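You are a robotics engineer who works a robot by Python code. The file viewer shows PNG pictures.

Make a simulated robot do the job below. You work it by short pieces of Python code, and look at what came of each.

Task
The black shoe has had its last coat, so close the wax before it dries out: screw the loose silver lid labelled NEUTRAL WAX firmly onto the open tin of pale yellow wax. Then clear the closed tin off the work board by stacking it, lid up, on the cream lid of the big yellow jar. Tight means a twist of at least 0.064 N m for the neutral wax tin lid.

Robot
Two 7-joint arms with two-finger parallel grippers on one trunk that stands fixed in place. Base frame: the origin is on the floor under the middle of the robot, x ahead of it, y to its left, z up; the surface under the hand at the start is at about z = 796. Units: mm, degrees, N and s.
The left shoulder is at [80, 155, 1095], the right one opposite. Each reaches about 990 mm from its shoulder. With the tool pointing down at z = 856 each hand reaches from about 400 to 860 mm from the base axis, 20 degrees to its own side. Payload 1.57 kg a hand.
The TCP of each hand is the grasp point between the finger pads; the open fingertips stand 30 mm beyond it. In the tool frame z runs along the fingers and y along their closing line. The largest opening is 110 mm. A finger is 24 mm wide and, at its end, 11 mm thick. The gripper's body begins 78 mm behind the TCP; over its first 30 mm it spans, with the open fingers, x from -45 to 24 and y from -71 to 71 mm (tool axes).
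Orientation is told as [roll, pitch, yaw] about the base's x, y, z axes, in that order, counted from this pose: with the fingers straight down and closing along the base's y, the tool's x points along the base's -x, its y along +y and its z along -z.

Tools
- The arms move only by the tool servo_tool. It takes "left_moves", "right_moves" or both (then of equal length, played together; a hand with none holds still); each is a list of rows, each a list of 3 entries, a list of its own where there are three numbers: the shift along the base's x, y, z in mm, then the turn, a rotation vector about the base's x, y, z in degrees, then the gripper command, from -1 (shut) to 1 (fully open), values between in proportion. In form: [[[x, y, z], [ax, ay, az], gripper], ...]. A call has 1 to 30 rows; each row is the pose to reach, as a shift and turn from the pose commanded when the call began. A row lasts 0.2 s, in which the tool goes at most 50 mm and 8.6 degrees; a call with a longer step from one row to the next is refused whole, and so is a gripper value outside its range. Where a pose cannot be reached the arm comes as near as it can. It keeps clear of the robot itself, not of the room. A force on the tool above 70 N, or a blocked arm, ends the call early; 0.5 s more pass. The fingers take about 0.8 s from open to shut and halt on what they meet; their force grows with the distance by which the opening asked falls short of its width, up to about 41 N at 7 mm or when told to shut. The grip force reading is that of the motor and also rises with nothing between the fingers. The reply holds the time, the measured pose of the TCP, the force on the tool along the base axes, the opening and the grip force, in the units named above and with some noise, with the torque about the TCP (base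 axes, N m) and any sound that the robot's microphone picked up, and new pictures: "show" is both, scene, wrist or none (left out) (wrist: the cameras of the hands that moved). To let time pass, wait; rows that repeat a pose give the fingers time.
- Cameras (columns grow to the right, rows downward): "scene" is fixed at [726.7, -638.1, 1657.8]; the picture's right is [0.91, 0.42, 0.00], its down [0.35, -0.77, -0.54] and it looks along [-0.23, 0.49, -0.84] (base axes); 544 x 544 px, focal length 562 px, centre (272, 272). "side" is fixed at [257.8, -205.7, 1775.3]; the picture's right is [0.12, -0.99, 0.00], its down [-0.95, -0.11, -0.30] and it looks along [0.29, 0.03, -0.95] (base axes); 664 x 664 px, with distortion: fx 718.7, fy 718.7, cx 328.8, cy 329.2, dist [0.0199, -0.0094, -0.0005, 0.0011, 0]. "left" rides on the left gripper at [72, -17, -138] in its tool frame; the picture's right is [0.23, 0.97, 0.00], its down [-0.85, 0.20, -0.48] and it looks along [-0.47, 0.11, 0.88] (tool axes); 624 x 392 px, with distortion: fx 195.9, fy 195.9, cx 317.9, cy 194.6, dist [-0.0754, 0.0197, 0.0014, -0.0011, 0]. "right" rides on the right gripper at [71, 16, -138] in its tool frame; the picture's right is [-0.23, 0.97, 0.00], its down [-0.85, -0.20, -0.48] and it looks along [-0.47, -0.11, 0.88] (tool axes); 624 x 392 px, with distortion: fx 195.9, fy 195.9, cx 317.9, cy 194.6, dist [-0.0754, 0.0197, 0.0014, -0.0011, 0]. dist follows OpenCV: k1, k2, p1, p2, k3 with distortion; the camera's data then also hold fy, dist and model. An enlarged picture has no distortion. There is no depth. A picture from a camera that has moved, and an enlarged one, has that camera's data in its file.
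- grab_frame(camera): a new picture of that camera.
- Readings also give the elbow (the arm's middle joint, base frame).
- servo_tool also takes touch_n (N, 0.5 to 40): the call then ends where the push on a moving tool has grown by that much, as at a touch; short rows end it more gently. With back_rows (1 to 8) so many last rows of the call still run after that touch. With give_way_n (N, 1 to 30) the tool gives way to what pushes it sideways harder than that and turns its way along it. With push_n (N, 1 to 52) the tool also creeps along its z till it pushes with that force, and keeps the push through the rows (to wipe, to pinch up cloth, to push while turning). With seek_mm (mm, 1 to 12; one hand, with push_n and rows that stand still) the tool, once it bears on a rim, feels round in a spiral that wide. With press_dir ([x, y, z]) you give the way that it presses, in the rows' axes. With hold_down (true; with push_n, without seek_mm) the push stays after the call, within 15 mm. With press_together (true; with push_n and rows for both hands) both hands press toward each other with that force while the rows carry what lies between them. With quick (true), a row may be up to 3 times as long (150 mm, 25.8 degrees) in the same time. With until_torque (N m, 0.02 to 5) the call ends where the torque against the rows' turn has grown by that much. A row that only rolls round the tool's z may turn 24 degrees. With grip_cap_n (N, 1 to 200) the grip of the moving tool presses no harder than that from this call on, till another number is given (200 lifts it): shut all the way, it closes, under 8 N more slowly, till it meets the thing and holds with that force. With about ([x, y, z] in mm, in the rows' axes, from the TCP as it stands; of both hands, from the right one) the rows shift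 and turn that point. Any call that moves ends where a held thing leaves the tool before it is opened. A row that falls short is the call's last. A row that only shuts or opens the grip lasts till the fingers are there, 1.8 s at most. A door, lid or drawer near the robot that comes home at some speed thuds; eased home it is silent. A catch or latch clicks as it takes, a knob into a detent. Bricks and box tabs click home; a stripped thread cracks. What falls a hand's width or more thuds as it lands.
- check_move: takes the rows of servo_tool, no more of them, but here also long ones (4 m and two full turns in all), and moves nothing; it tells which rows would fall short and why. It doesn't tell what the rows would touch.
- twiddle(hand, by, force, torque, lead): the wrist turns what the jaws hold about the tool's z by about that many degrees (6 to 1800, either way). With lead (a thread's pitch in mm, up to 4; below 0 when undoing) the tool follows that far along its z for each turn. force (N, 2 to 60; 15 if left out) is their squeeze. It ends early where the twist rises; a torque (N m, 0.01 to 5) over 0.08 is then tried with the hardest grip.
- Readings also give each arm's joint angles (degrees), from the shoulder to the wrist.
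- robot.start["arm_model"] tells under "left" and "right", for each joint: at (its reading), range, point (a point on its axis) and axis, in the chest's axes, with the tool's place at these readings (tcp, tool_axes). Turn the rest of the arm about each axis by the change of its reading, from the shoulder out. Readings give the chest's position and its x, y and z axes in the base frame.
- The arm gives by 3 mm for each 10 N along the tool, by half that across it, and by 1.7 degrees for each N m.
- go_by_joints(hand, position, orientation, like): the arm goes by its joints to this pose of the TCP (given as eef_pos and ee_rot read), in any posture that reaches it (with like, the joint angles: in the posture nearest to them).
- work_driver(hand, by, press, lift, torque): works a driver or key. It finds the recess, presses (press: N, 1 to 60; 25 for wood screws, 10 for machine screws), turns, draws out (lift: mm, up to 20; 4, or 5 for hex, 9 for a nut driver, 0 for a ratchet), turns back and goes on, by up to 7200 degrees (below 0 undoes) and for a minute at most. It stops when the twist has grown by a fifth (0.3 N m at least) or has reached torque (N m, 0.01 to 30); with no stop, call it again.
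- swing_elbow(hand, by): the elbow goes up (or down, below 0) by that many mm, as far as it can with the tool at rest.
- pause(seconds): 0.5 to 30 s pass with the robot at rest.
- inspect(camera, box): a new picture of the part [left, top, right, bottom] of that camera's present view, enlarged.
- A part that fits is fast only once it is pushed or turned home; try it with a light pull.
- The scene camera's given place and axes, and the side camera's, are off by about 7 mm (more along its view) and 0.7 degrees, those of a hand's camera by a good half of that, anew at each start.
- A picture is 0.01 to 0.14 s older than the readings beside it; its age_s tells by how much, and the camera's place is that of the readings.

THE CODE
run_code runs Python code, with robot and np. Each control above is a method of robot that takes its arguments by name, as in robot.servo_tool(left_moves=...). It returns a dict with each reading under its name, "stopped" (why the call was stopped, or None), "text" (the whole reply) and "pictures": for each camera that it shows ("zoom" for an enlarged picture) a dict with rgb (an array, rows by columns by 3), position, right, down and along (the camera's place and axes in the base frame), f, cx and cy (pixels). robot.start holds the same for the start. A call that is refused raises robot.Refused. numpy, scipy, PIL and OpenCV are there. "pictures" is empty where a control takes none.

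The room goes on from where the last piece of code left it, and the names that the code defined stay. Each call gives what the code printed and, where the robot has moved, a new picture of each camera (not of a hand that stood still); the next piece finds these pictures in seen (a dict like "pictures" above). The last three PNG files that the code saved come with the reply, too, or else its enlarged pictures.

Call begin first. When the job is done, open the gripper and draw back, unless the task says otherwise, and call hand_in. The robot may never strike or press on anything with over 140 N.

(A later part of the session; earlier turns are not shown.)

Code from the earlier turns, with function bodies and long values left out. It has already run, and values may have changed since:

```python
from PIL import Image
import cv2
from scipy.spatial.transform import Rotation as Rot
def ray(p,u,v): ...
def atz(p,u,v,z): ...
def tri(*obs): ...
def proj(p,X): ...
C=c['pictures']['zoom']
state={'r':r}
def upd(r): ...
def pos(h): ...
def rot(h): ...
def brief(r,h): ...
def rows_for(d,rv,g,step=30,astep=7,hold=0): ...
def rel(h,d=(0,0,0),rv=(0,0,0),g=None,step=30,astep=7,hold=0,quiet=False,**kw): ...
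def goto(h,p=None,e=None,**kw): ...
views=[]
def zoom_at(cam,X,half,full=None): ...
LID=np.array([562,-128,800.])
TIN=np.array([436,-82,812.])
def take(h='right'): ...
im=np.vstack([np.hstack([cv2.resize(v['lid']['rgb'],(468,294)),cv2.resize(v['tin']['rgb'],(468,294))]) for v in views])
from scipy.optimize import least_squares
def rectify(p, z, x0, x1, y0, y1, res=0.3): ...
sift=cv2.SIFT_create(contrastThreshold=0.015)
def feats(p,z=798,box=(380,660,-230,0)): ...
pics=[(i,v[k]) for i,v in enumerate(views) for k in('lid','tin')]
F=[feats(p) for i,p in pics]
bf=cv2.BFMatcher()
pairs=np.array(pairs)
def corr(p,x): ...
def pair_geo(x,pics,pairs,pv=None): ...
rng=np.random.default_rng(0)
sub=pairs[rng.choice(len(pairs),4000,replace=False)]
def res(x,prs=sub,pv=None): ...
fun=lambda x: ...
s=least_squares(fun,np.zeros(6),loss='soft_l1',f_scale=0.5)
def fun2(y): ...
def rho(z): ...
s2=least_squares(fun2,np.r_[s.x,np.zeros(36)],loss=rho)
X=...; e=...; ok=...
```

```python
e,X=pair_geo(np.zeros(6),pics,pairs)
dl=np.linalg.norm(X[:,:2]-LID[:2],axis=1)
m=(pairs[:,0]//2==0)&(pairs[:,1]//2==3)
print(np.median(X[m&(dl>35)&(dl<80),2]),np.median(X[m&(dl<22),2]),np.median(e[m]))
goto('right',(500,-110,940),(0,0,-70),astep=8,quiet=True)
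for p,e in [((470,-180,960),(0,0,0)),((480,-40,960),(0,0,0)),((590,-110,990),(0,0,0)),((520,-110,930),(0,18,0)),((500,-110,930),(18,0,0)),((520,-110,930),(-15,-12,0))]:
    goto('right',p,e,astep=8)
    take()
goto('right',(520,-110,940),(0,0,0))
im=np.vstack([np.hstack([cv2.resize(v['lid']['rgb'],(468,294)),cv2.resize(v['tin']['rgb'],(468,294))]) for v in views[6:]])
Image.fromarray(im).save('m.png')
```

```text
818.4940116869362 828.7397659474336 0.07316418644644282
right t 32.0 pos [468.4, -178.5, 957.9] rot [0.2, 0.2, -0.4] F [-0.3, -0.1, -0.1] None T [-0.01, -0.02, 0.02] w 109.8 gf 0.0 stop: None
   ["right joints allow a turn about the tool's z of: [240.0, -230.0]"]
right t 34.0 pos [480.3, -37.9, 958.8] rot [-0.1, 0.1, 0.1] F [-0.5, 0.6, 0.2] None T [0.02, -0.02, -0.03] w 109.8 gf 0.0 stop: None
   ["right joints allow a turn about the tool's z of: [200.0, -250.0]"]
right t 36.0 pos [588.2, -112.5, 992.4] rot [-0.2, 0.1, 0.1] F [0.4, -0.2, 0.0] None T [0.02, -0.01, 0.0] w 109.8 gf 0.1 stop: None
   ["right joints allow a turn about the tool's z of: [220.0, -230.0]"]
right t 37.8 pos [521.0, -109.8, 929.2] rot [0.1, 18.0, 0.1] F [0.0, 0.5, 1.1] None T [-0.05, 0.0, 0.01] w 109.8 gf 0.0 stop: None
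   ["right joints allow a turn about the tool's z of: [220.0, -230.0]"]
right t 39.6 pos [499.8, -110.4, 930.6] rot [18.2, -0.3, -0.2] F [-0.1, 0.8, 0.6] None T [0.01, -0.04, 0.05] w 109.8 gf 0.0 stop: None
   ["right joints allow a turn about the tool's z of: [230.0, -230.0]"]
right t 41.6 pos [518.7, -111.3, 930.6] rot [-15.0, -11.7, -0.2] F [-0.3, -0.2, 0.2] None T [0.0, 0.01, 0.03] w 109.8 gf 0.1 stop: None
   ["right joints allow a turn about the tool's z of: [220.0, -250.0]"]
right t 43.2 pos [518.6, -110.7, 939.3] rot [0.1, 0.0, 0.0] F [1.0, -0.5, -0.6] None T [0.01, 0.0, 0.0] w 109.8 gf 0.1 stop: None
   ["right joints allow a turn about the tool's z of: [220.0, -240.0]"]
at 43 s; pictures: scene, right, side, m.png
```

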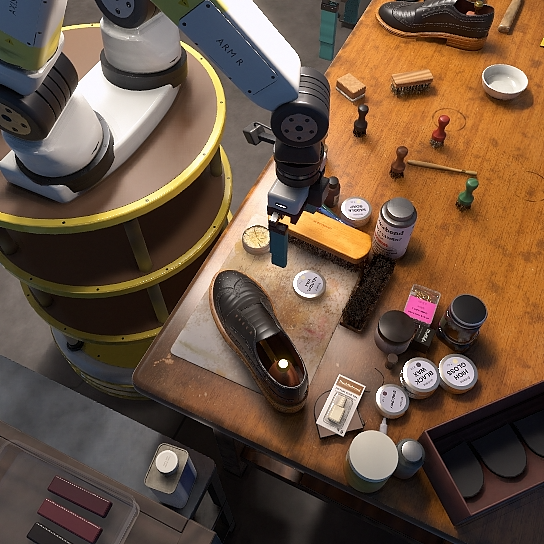

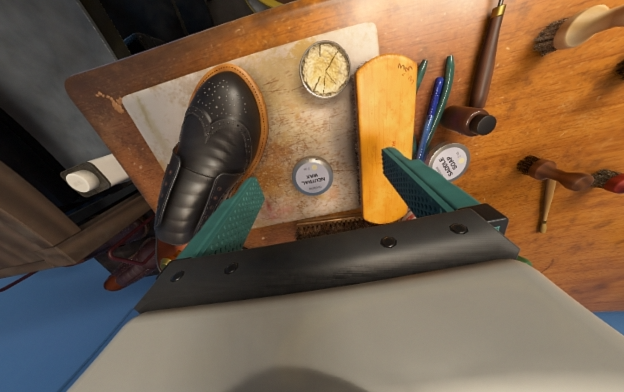

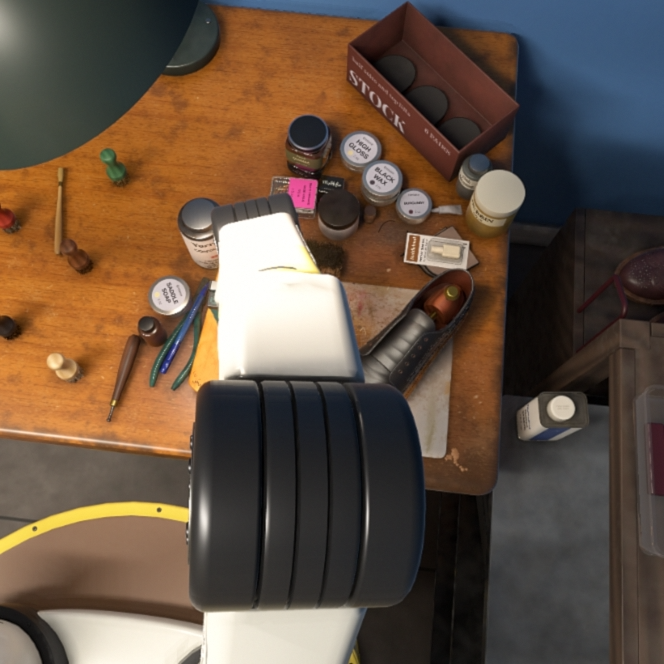

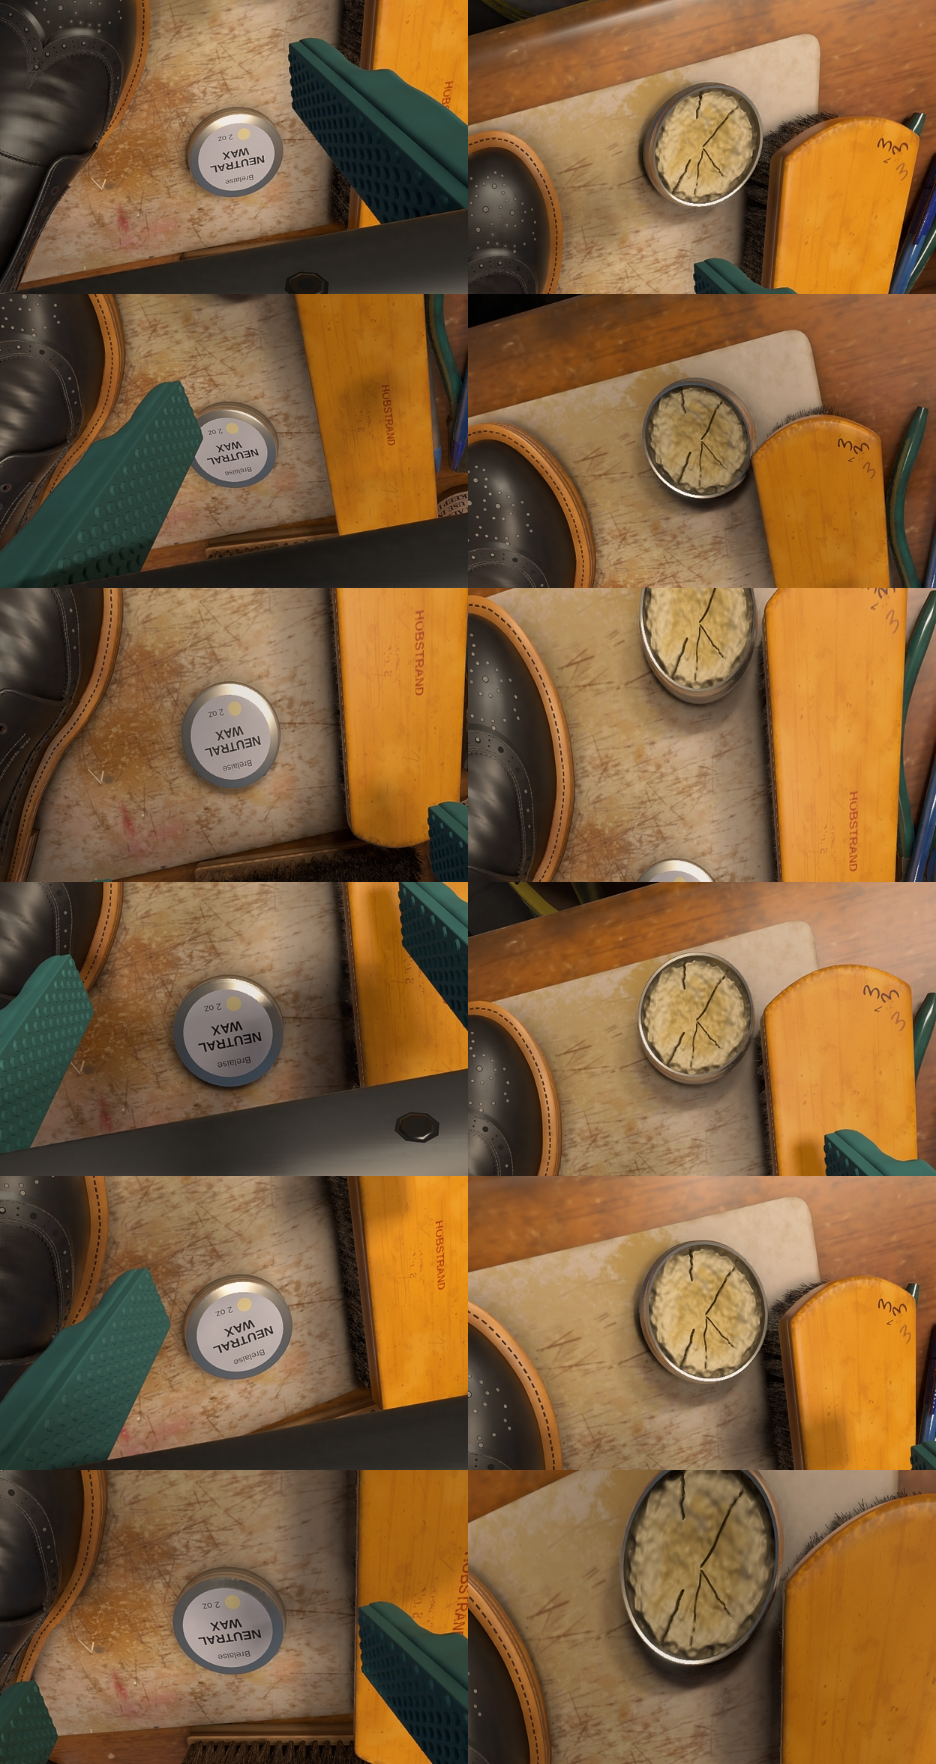

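```python
import time
t0=time.time()
pics=[(i,v[k]) for i,v in enumerate(views) for k in('lid','tin')]
sift=cv2.SIFT_create(nfeatures=1500,contrastThreshold=0.015)
F=[feats(p,z=805) for i,p in pics]
pairs=[]
for i in range(len(pics)):
    for j in range(i+1,len(pics)):
        if pics[i][0]==pics[j][0]: continue
        ms=bf.knnMatch(F[i][2],F[j][2],k=2)
        for m,n in ms:
            if m.distance<0.65*n.distance and np.linalg.norm(F[i][0][m.queryIdx]-F[j][0][m.trainIdx])<70:
                pairs.append((i,j,*F[i][1][m.queryIdx],*F[j][1][m.trainIdx]))
pairs=np.array(pairs);print(len(pairs),time.time()-t0)
sub=pairs[rng.choice(len(pairs),4000,replace=False)]
NV=len(views)
def fun2(y):
    pv=y[6:].reshape(NV,6)
    return np.r_[res(y[:6],sub,pv)/0.2,y[:3]/0.4*2,y[3:6]/4*2,(pv[:,:3]/0.1).ravel()*2,(pv[:,3:]/0.5).ravel()*2]
s2=least_squares(fun2,np.zeros(6+6*NV),loss=rho,max_nfev=30);print(s2.x[:6],np.median(np.abs(s2.fun[:4000]))*0.2);print(s2.x[6:].reshape(NV,6))
XC=s2.x[:6];PV=s2.x[6:].reshape(NV,6)
e,X=pair_geo(XC,pics,pairs,PV)
ok=np.abs(e)<0.4
dl=np.linalg.norm(X[:,:2]-LID[:2],axis=1)
print('board z',np.median(X[ok&(dl>35)&(dl<70),2]).round(1),'lid z',np.median(X[ok&(dl<18),2]).round(1),time.time()-t0)
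```

```text
51684 48.64328050613403
[-0.04  0.04 -0.05 -1.87  1.58  8.04] 0.0401878452586449
[[ 0.   -0.01 -0.02  0.22 -0.07 -0.38]
 [ 0.06  0.    0.04 -0.29  0.27 -0.26]
 [-0.03  0.03  0.03 -0.4   0.01 -0.36]
 [-0.04 -0.11  0.02  0.51 -0.29 -0.27]
 [-0.03  0.06  0.01  0.07  0.01  0.51]
 [ 0.03 -0.08  0.01  0.48  0.41  0.27]
 [-0.06  0.04 -0.1  -0.27 -0.33  0.82]
 [-0.04 -0.04  0.06  0.26 -0.24  0.03]
 [ 0.09  0.11 -0.06 -0.67  0.51  0.09]
 [ 0.09  0.02  0.01 -0.16  0.62 -0.27]
 [-0.04 -0.01 -0.05  0.06 -0.33 -0.23]
 [-0.03 -0.    0.02  0.2  -0.57 -0.04]]
board z 807.0 lid z 817.6 63.10872936248779
at 43 s; pictures: none, as the robot has not moved
```

```python
def cpic(vi,k):
    q=corr(views[vi][k],XC)
    if vi<len(PV):
        Rr=Rot.from_rotvec(PV[vi,:3],degrees=True).as_matrix()
        q['position']=q['position']+PV[vi,3:]
        for kk in('right','down','along'): q[kk]=Rr@q[kk]
    return q
def grid(im,x1,y1,res,step=10):
    im=im.copy();H,W=im.shape[:2]
    for x in np.arange(np.floor(x1/step)*step,x1-H*res,-step):
        r_=int(round((x1-x)/res));im[r_:r_+1,::3]=(0,255,255);cv2.putText(im,str(int(x)),(2,r_-2),0,0.4,(255,255,255),1)
    for y in np.arange(np.floor(y1/step)*step,y1-W*res,-step):
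        c_=int(round((y1-y)/res));im[::3,c_:c_+1]=(0,255,255);cv2.putText(im,str(int(y)),(c_+2,12),0,0.4,(255,255,255),1)
    return im
tiles=[]
for vi in (2,3,5):
    im,_,_=rectify(cpic(vi,'lid'),817.6,515,600,-172,-87,0.17);tiles.append(grid(im,600,-87,0.17))
t2=[]
for vi in (0,9,11):
    im,_,_=rectify(cpic(vi,'tin'),830,390,475,-127,-42,0.17);t2.append(grid(im,475,-42,0.17))
Image.fromarray(np.vstack([np.hstack(tiles),np.hstack(t2)])).save('m.png')
dt=np.linalg.norm(X[:,:2]-TIN[:2],axis=1)
print('wax z',np.percentile(X[ok&(dt<18),2],[10,50,90]))
```

```text
wax z [821.45 823.82 825.89]
at 43 s; pictures: m.png
```

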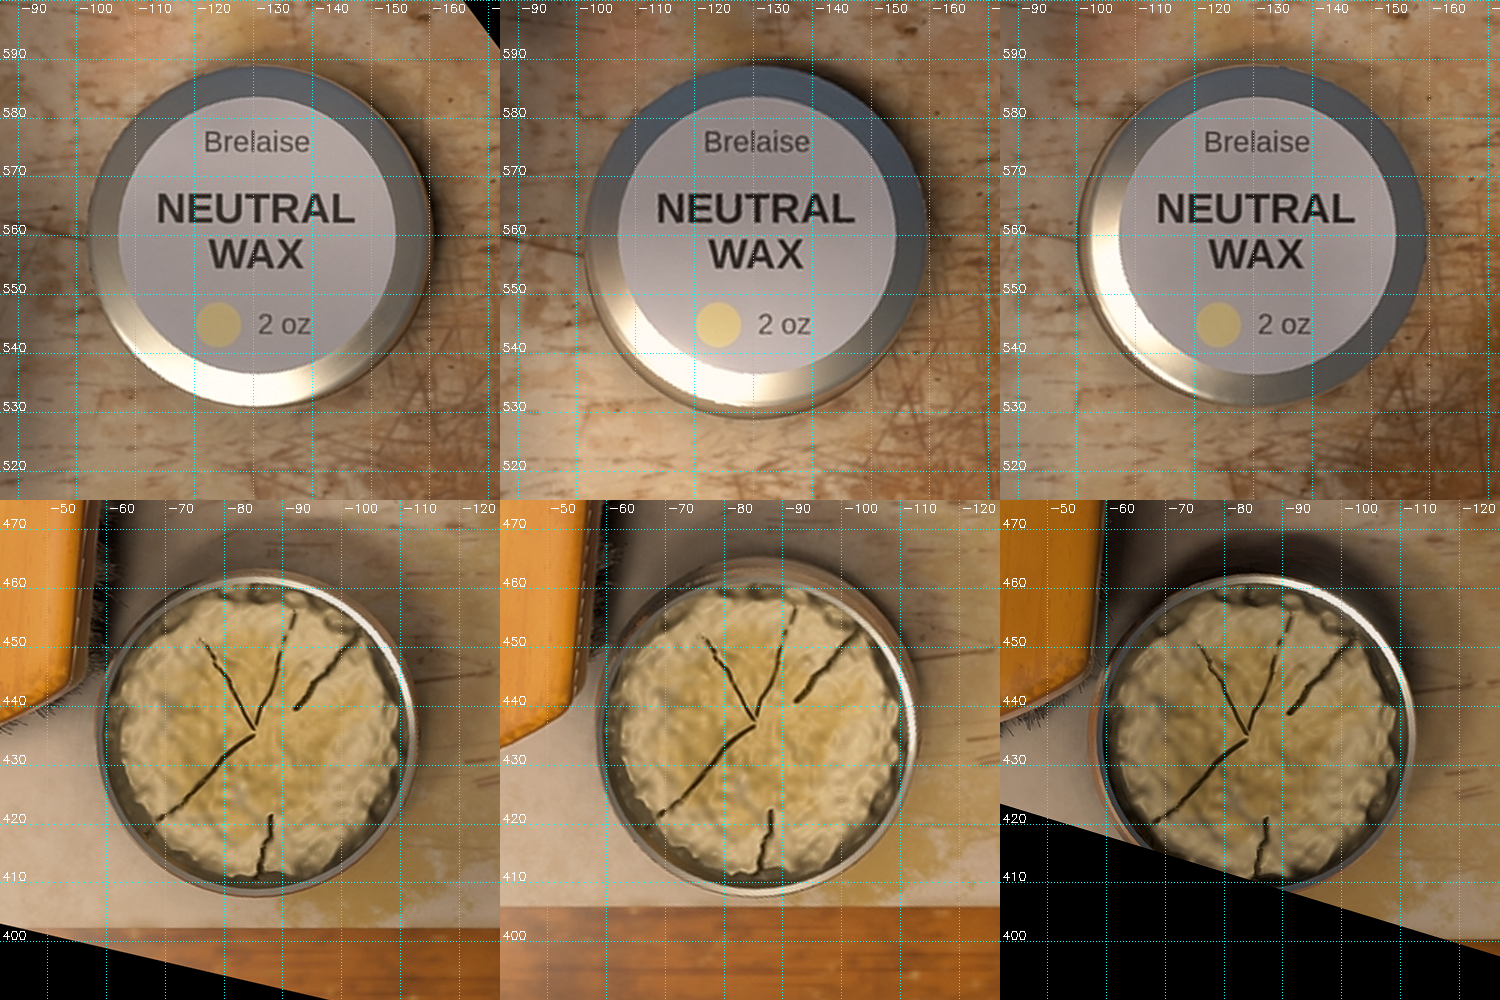

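```python
def circ(c,r,z,n=120):
    t=np.linspace(0,2*np.pi,n);return np.stack([c[0]+r*np.cos(t),c[1]+r*np.sin(t),np.full(n,z)],1)
def overlay(p,curves,X,half=70,sc=4):
    u,v=proj(p,X)[0];l=int(u-half);t=int(v-half)
    M=np.array([[sc,0,-l*sc+sc/2-0.5],[0,sc,-t*sc+sc/2-0.5]],float)
    im=cv2.warpAffine(p['rgb'],M,(2*half*sc,2*half*sc),flags=cv2.INTER_CUBIC)
    for c_,col in curves:
        for q in (proj(p,c_)-[l,t])*sc-0.5: cv2.circle(im,(int(round(q[0])),int(round(q[1]))),1,col,-1)
    return im
TC=np.array([435.3,-85.7])
cur=[(circ(TC,27.2,831,60),(255,0,0)),(circ(TC,28.6,807,60),(0,255,0))]
t=[overlay(cpic(vi,'tin'),cur,[*TC,822],half=85,sc=3) for vi in (2,5,1,6,4,7)]
Image.fromarray(np.vstack([np.hstack(t[:3]),np.hstack(t[3:])])).save('m.png')
full=corr(robot.grab_frame(camera='right')['pictures']['right'],XC)
z=corr(robot.inspect(camera='right',box=[190,20,470,230])['pictures']['zoom'],XC)
im,_,_=rectify(z,807,350,650,-260,40,0.33)
Image.fromarray(grid(im,650,40,0.33,20)).save('m2.png')
```

```text
at 43 s; pictures: m.png, m2.png
```

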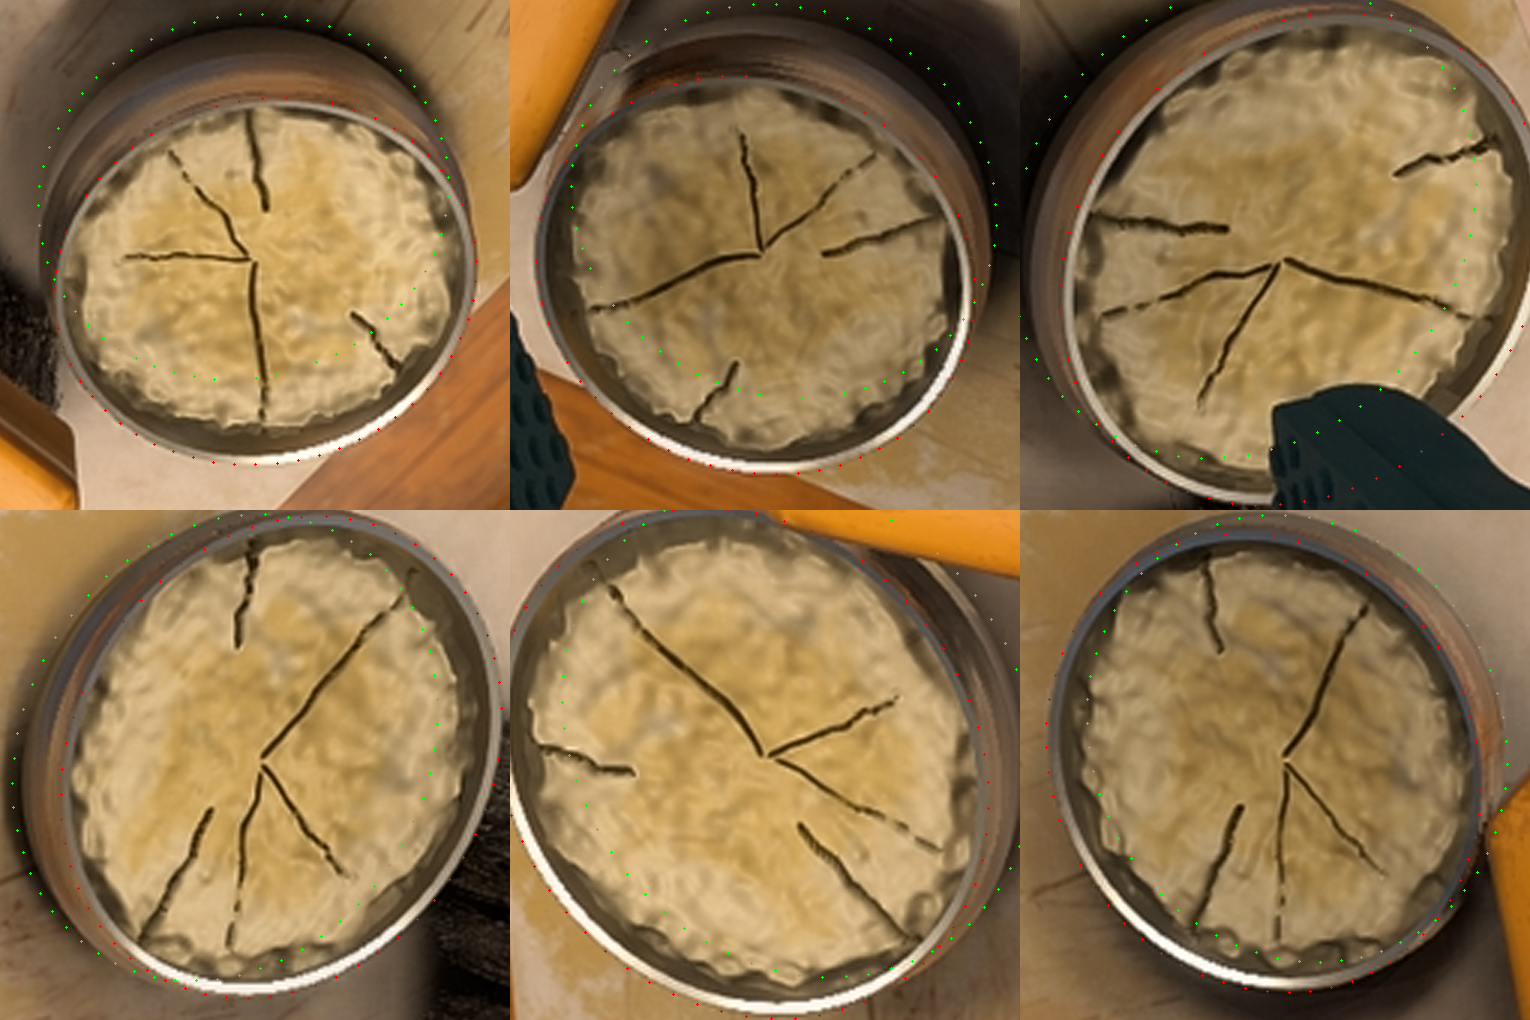

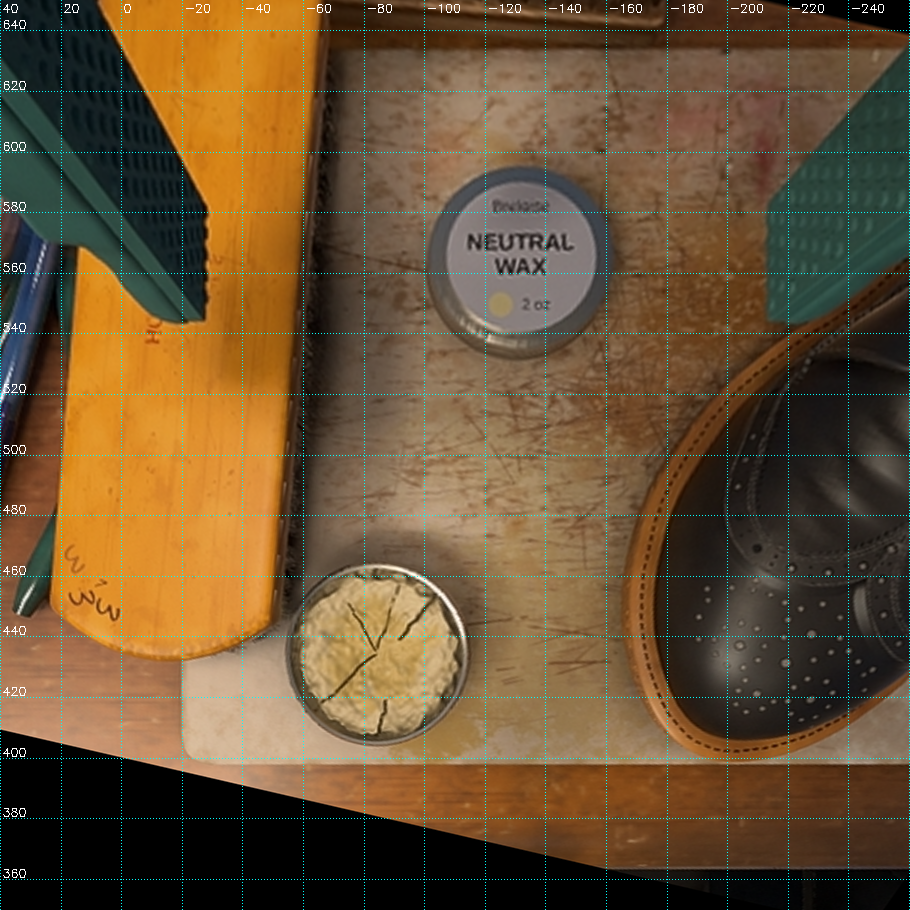

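```python
goto('right',(495,-116,880),(0,0,0),g=-0.9,hold=3)
goto('right',(495,-116,850),step=15,hold=2)
r=rel('right',(0,0,-24),step=1.0,touch_n=2.5)
r=upd(robot.pause(seconds=1));brief(r,'right')
z=robot.inspect(camera='scene',box=[230,190,340,300])
```

```text
right t 44.6 pos [495.0, -118.1, 882.2] rot [0.0, -0.1, 0.0] F [-0.3, -0.7, 0.0] [0.05, 0.22, -0.36] T [-0.01, 0.01, 0.0] w 5.8 gf 0.1 stop: None
   ["right joints allow a turn about the tool's z of: [230.0, -240.0]"]
right t 45.8 pos [496.9, -115.6, 856.8] rot [-0.6, -0.6, -0.1] F [-1.6, -2.2, 22.3] [-1.1, -2.76, 20.26] T [-0.35, -0.22, -0.05] w 6.4 gf 1.5 stop: None
   ["right joints allow a turn about the tool's z of: [230.0, -240.0]"]
right t 46.8 pos [496.4, -116.1, 858.1] rot [-0.6, -0.5, -0.1] F [0.2, 0.2, 5.8] None T [-0.08, -0.08, 0.0] w 6.0 gf 0.5 stop: stopped in row 2 (right hand): the force on the tool changed by as much as was asked; the commanded pose now lies on the row's line, as far along as the tool got
   ["right joints allow a turn about the tool's z of: [230.0, -240.0]", "stopped in row 2 (right hand): the force on the tool changed by as much as was asked; the commanded pose now lies on the row's line, as far along as the tool got"]
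right t 47.8 pos [496.2, -116.1, 858.1] rot [0.0, -0.5, -0.1] F [1.1, -0.5, 4.8] [1.17, -0.59, 5.63] T [-0.08, -0.09, 0.01] w 6.1 gf 0.6 stop: None
at 48 s; pictures: scene, right, side, 091_zoom.png
```

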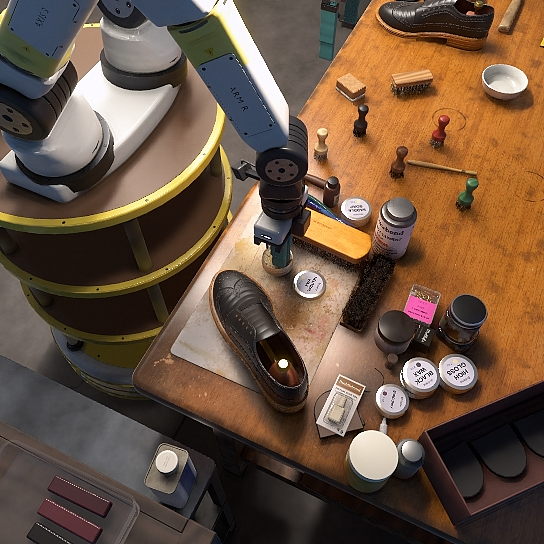

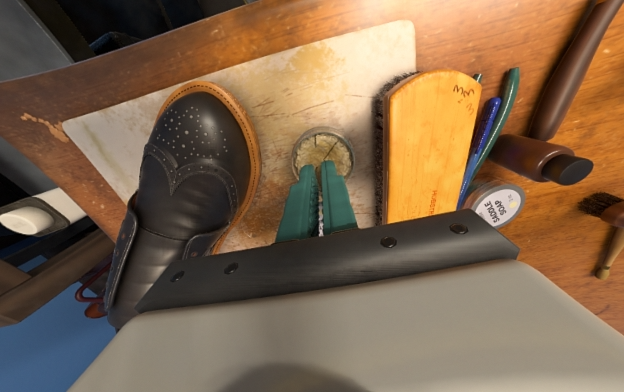

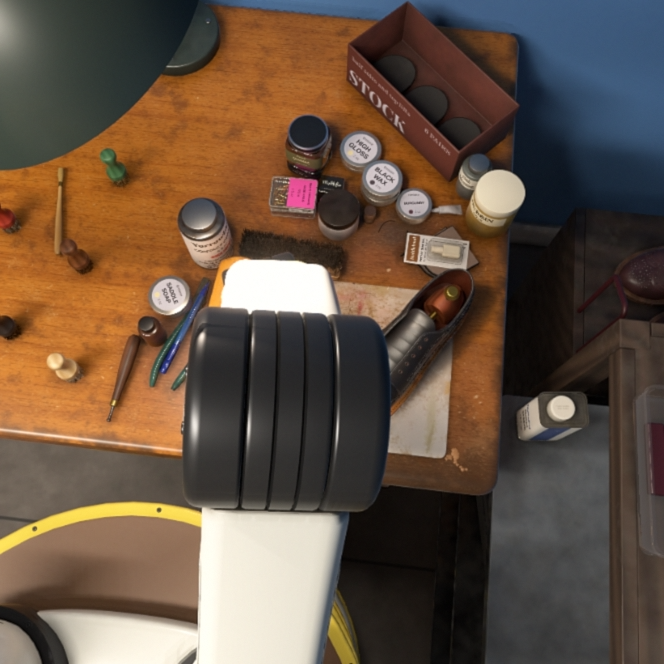

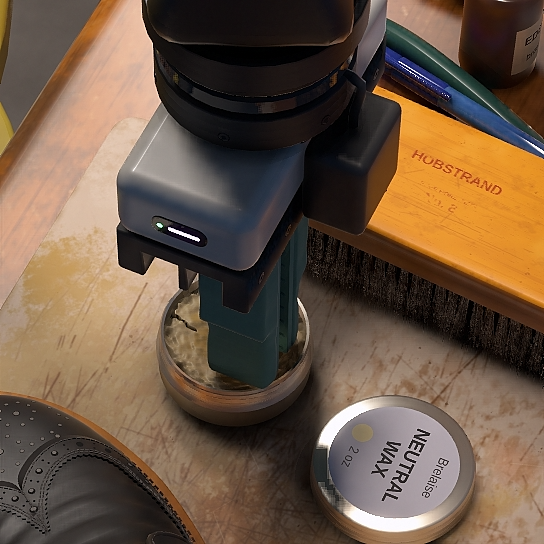

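```python
rel('right',(0,0,12),step=4,hold=1)
rel('right',(0,0,50),step=20,hold=1)
goto('right',(530,-115,925),(0,0,0),g=1,hold=4)
full=robot.grab_frame(camera='right')['pictures']['right']
z=corr(robot.inspect(camera='right',box=[190,20,470,230])['pictures']['zoom'],XC)
im,_,_=rectify(z,831,400,620,-220,0,0.25)
Image.fromarray(grid(im,620,0,0.25,10)).save('m2.png')
zz=robot.inspect(camera='scene',box=[225,200,345,320])['pictures']['zoom']
Image.fromarray(np.hstack([C['rgb'],zz['rgb']])).save('m.png')
```

```text
right t 48.6 pos [495.9, -116.0, 868.6] rot [0.1, -0.2, -0.1] F [-0.1, 0.3, 0.2] None T [0.03, 0.02, 0.0] w 6.0 gf 0.1 stop: None
   ["right joints allow a turn about the tool's z of: [230.0, -240.0]"]
right t 49.9 pos [496.6, -113.9, 916.8] rot [0.1, -0.2, -0.1] F [0.0, 0.4, 0.0] None T [0.0, 0.0, 0.0] w 6.0 gf 0.1 stop: None
   ["right joints allow a turn about the tool's z of: [230.0, -240.0]"]
right t 51.2 pos [527.8, -117.1, 924.8] rot [0.0, 0.1, 0.0] F [0.1, 0.6, -0.8] [0.37, 0.23, 0.01] T [0.01, 0.02, 0.03] w 109.7 gf 0.0 stop: None
   ["right joints allow a turn about the tool's z of: [220.0, -230.0]"]
at 51 s; pictures: scene, right, side, m2.png, m.png
```

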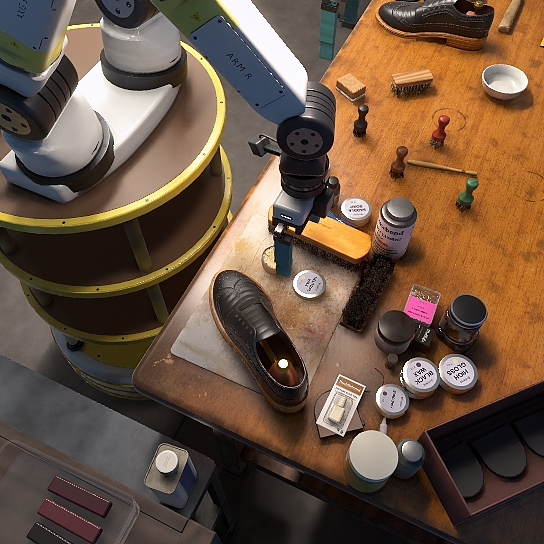

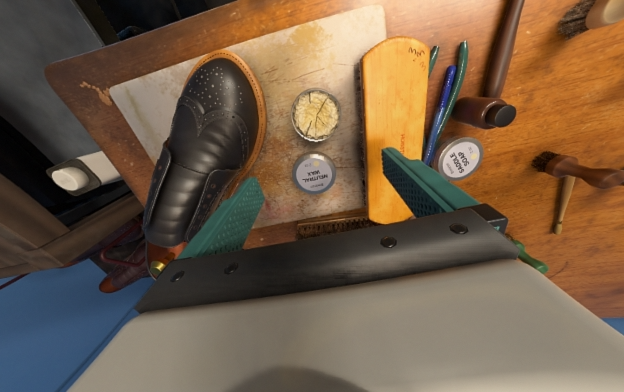

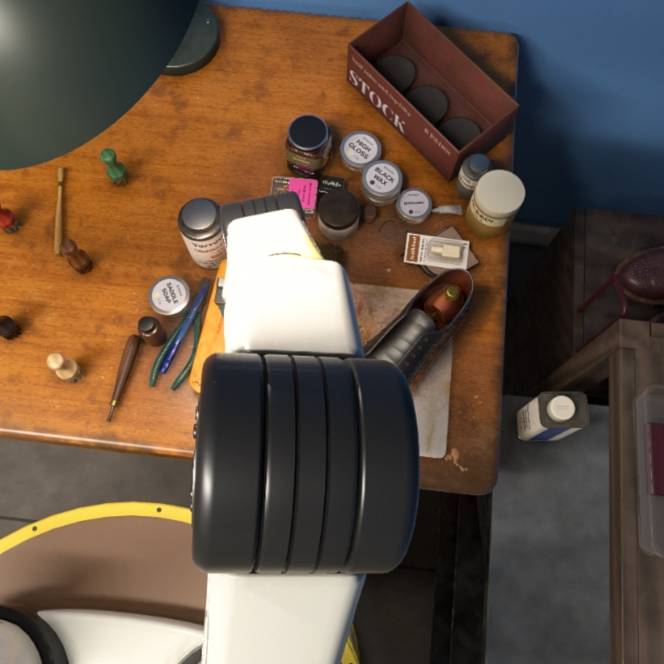

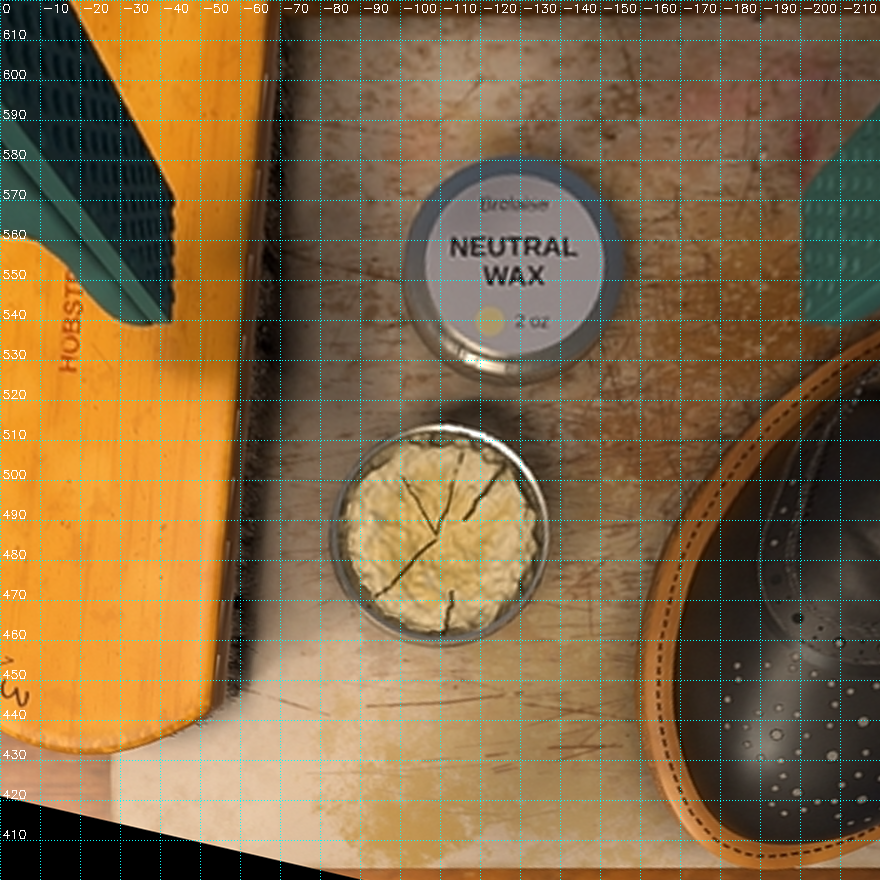

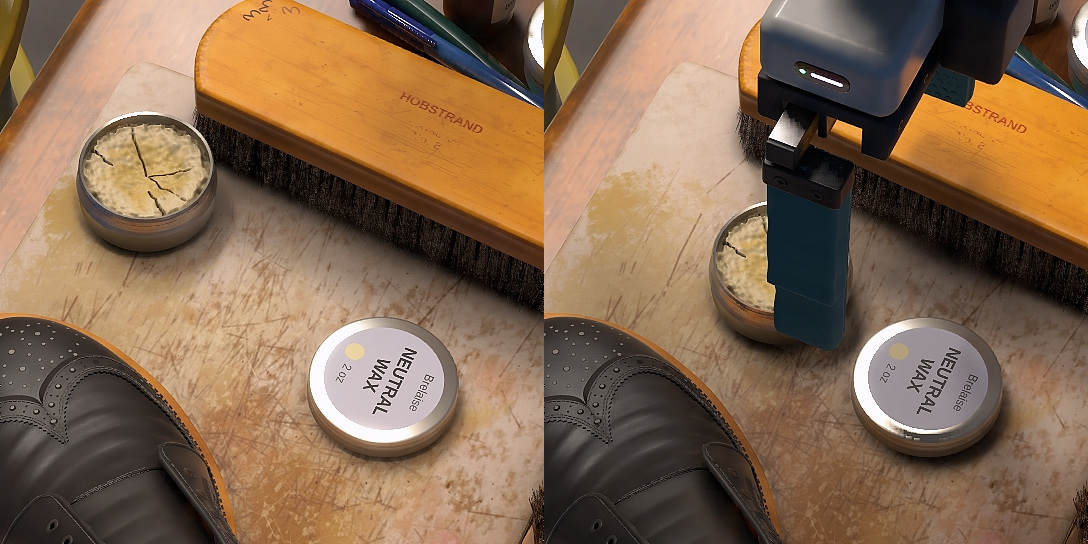

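```python
goto('right',(428,-100,900),(0,0,0),g=-0.9,hold=3)
def look(z,box,res=0.2,name='m2.png',half=60,step=10,h='right'):
    c_=[(box[0]+box[1])/2,(box[2]+box[3])/2,z]
    p=corr(zoom_at(h,np.array(c_),half),XC)
    im,_,_=rectify(p,z,*box,res)
    if name: Image.fromarray(grid(im,box[1],box[3],res,step)).save(name)
    return p,im
goto('right',(428,-100,872),step=10,touch_n=3)
r=rel('right',(0,0,-28),step=4,touch_n=2.5)
if not r['stopped']:
    r=rel('right',(0,0,-14),step=0.5,touch_n=2.5)
r=upd(robot.pause(seconds=1));brief(r,'right')
z=robot.inspect(camera='scene',box=[215,195,335,315])
```

```text
right t 53.1 pos [429.4, -95.4, 901.6] rot [-0.2, 0.1, -0.1] F [-0.1, -0.7, -0.8] [-0.19, -0.15, 0.11] T [0.02, 0.02, 0.02] w 6.8 gf 0.0 stop: None
   ["right joints allow a turn about the tool's z of: [230.0, -250.0]"]
right t 54.7 pos [429.2, -102.5, 871.9] rot [-0.2, 0.2, 0.0] F [-0.6, 0.4, -0.7] None T [0.01, 0.0, 0.02] w 6.8 gf 0.2 stop: None
   ["right joints allow a turn about the tool's z of: [230.0, -250.0]"]
right t 56.6 pos [428.3, -104.6, 843.8] rot [-0.2, 0.1, -0.1] F [-0.1, 1.0, 0.1] None T [-0.01, 0.0, 0.01] w 6.8 gf 0.1 stop: None
   ["right joints allow a turn about the tool's z of: [230.0, -250.0]"]
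right t 61.8 pos [427.2, -103.6, 834.7] rot [-0.1, 0.1, 0.0] F [-0.5, 0.5, 0.8] None T [0.03, 0.04, 0.02] w 6.8 gf 0.6 stop: stopped in row 24 (right hand): the force on the tool changed by as much as was asked; the commanded pose now lies on the row's line, as far along as the tool got
   ["right joints allow a turn about the tool's z of: [230.0, -250.0]", "stopped in row 24 (right hand): the force on the tool changed by as much as was asked; the commanded pose now lies on the row's line, as far along as the tool got"]
right t 62.8 pos [427.2, -103.6, 834.7] rot [-0.1, 0.1, 0.0] F [-0.3, 0.4, 2.1] [0.29, 0.08, 1.84] T [0.01, -0.02, 0.0] w 6.8 gf 0.0 stop: None
at 63 s; pictures: scene, right, side, 105_zoom.png
```

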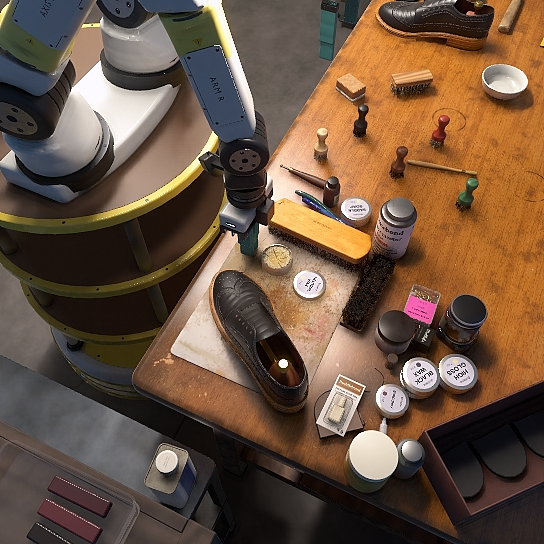

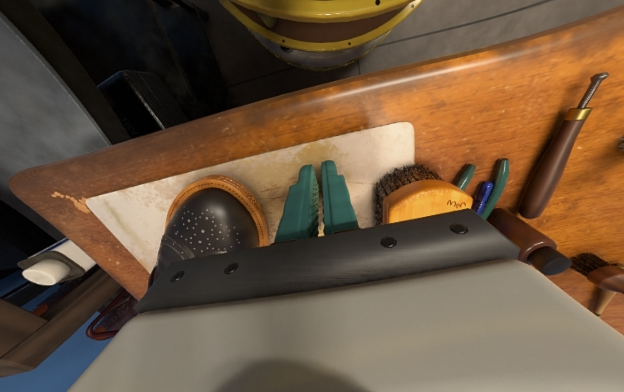

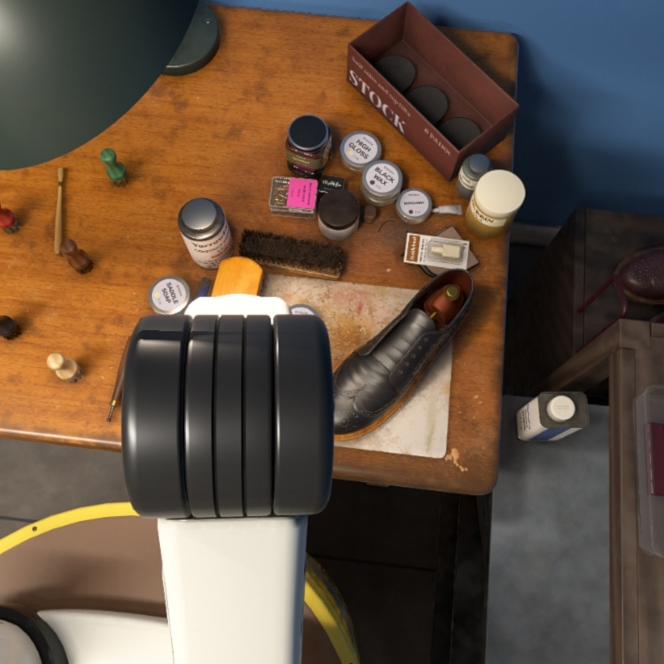

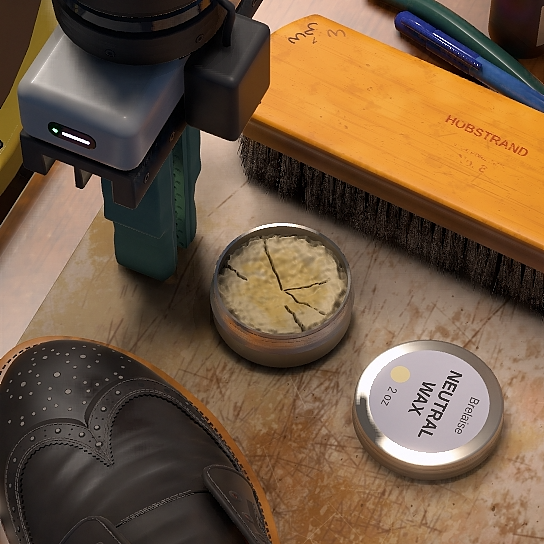

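```python
def settle(h,p,e,tol=0.5,n=5,**kw):
    for i in range(n):
        d=np.array(p,float)-pos(h)
        rv=(Rot.from_euler('xyz',e,degrees=True)*rot(h).inv()).as_rotvec(degrees=True)
        if np.abs(d).max()<tol and np.abs(rv).max()<0.25: break
        r=rel(h,d*0.7,rv*0.7,hold=1,quiet=True,**kw)
        if r['stopped']: break
    brief(state['r'],h)
rel('right',(0,0,60),step=15)
goto('right',(480,-112,915),(0,0,80),g=0.5,astep=8)
goto('right',(500,-114,905),(0,0,164.4),astep=8,hold=1)
print(state['r']['right_joint angles'],state['r']['right_elbow'])
TIN=np.array([486.5,-110,831]);LID=np.array([560,-130.5,817.6])
p1,i1=look(831,(445,530,-152,-67),0.12,None,half=50)
p2,i2=look(817.6,(518,603,-173,-88),0.12,None,half=50)
Image.fromarray(np.hstack([grid(i1,530,-67,0.12),grid(i2,603,-88,0.12)])).save('m.png')
```

```text
right t 64.1 pos [427.0, -102.6, 896.4] rot [-0.2, 0.1, -0.1] F [0.7, -0.2, -0.3] None T [0.01, 0.01, 0.0] w 6.8 gf 0.0 stop: None
   ["right joints allow a turn about the tool's z of: [230.0, -250.0]"]
right t 66.7 pos [481.3, -111.7, 912.8] rot [0.2, 0.2, 80.4] F [-0.7, -0.4, 0.4] None T [-0.02, -0.02, 0.02] w 82.8 gf 0.1 stop: None
   ["right joints allow a turn about the tool's z of: [310.0, -160.0]"]
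right t 69.4 pos [500.0, -114.8, 904.2] rot [0.0, -0.3, 164.2] F [-0.3, -0.3, 0.9] None T [-0.02, -0.01, 0.02] w 82.8 gf 0.0 stop: None
   ["right joints allow a turn about the tool's z of: [360.0, -70.0]"]
[25.4, 33.5, 39.4, 122.9, -47.1, 42.4, -116.0] [307.3, -286.4, 1387.3]
at 69 s; pictures: scene, right, side, m.png
```

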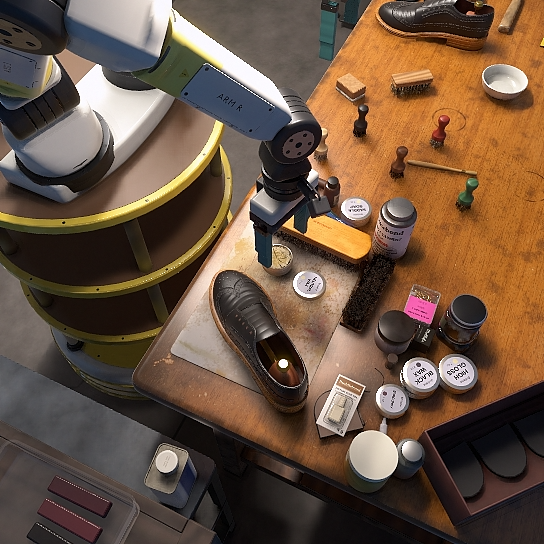

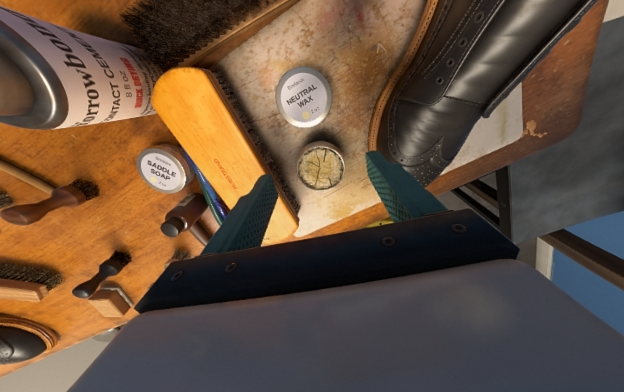

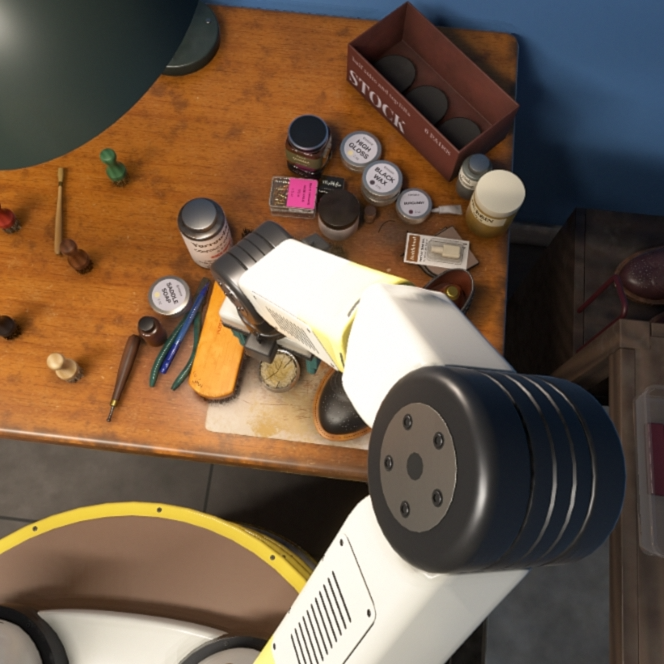

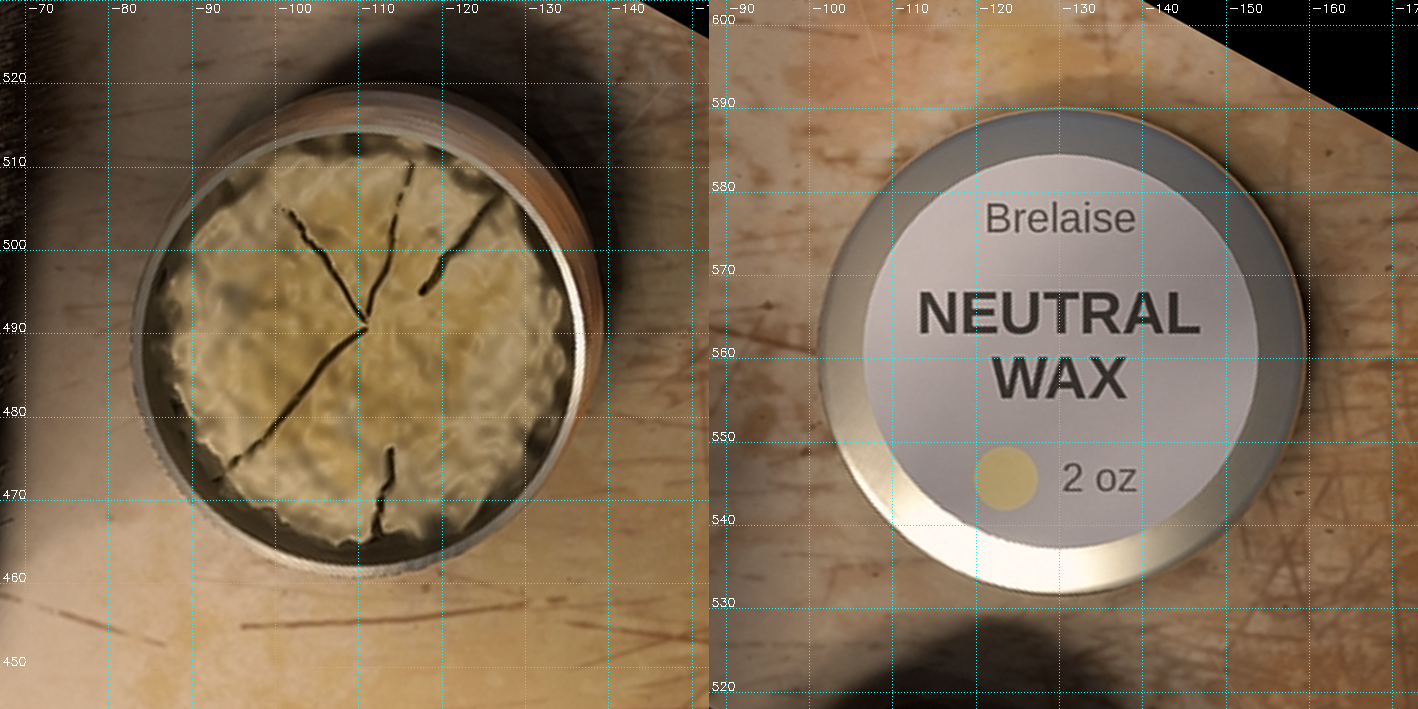

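```python
E=(0,0,164.4)
goto('right',(560.6,-130.2,875),E,g=0.38,step=20,hold=1)
settle('right',(560.6,-130.2,872),E)
p2,i2=look(817.6,(518,603,-173,-88),0.12,'m2.png',half=60)
r=rel('right',(0,0,-22),step=5,touch_n=3)
settle('right',(560.6,-130.2,850),E)
z=robot.inspect(camera='scene',box=[255,225,355,325])
```

```text
right t 70.6 pos [562.5, -131.5, 873.4] rot [0.2, -0.4, 164.1] F [0.2, -0.2, -0.6] None T [0.02, -0.01, -0.01] w 75.4 gf 0.0 stop: None
   ["right joints allow a turn about the tool's z of: [360.0, -60.0]"]
right t 73.3 pos [561.3, -129.5, 871.9] rot [0.0, 0.1, 164.4] F [0.0, 0.2, 0.7] None T [-0.03, 0.0, 0.02] w 75.4 gf 0.0 stop: None
   ["right joints allow a turn about the tool's z of: [360.0, -60.0]"]
right t 74.8 pos [560.2, -130.9, 851.3] rot [0.1, 0.1, 164.4] F [0.3, -0.6, 0.0] None T [0.03, 0.03, 0.0] w 75.4 gf 0.1 stop: None
   ["right joints allow a turn about the tool's z of: [360.0, -60.0]"]
right t 77.4 pos [560.5, -129.8, 849.3] rot [0.0, 0.2, 164.4] F [0.4, 0.0, 0.1] None T [0.04, 0.03, -0.01] w 75.4 gf 0.1 stop: None
   ["right joints allow a turn about the tool's z of: [360.0, -60.0]"]
at 77 s; pictures: scene, right, side, m2.png
```

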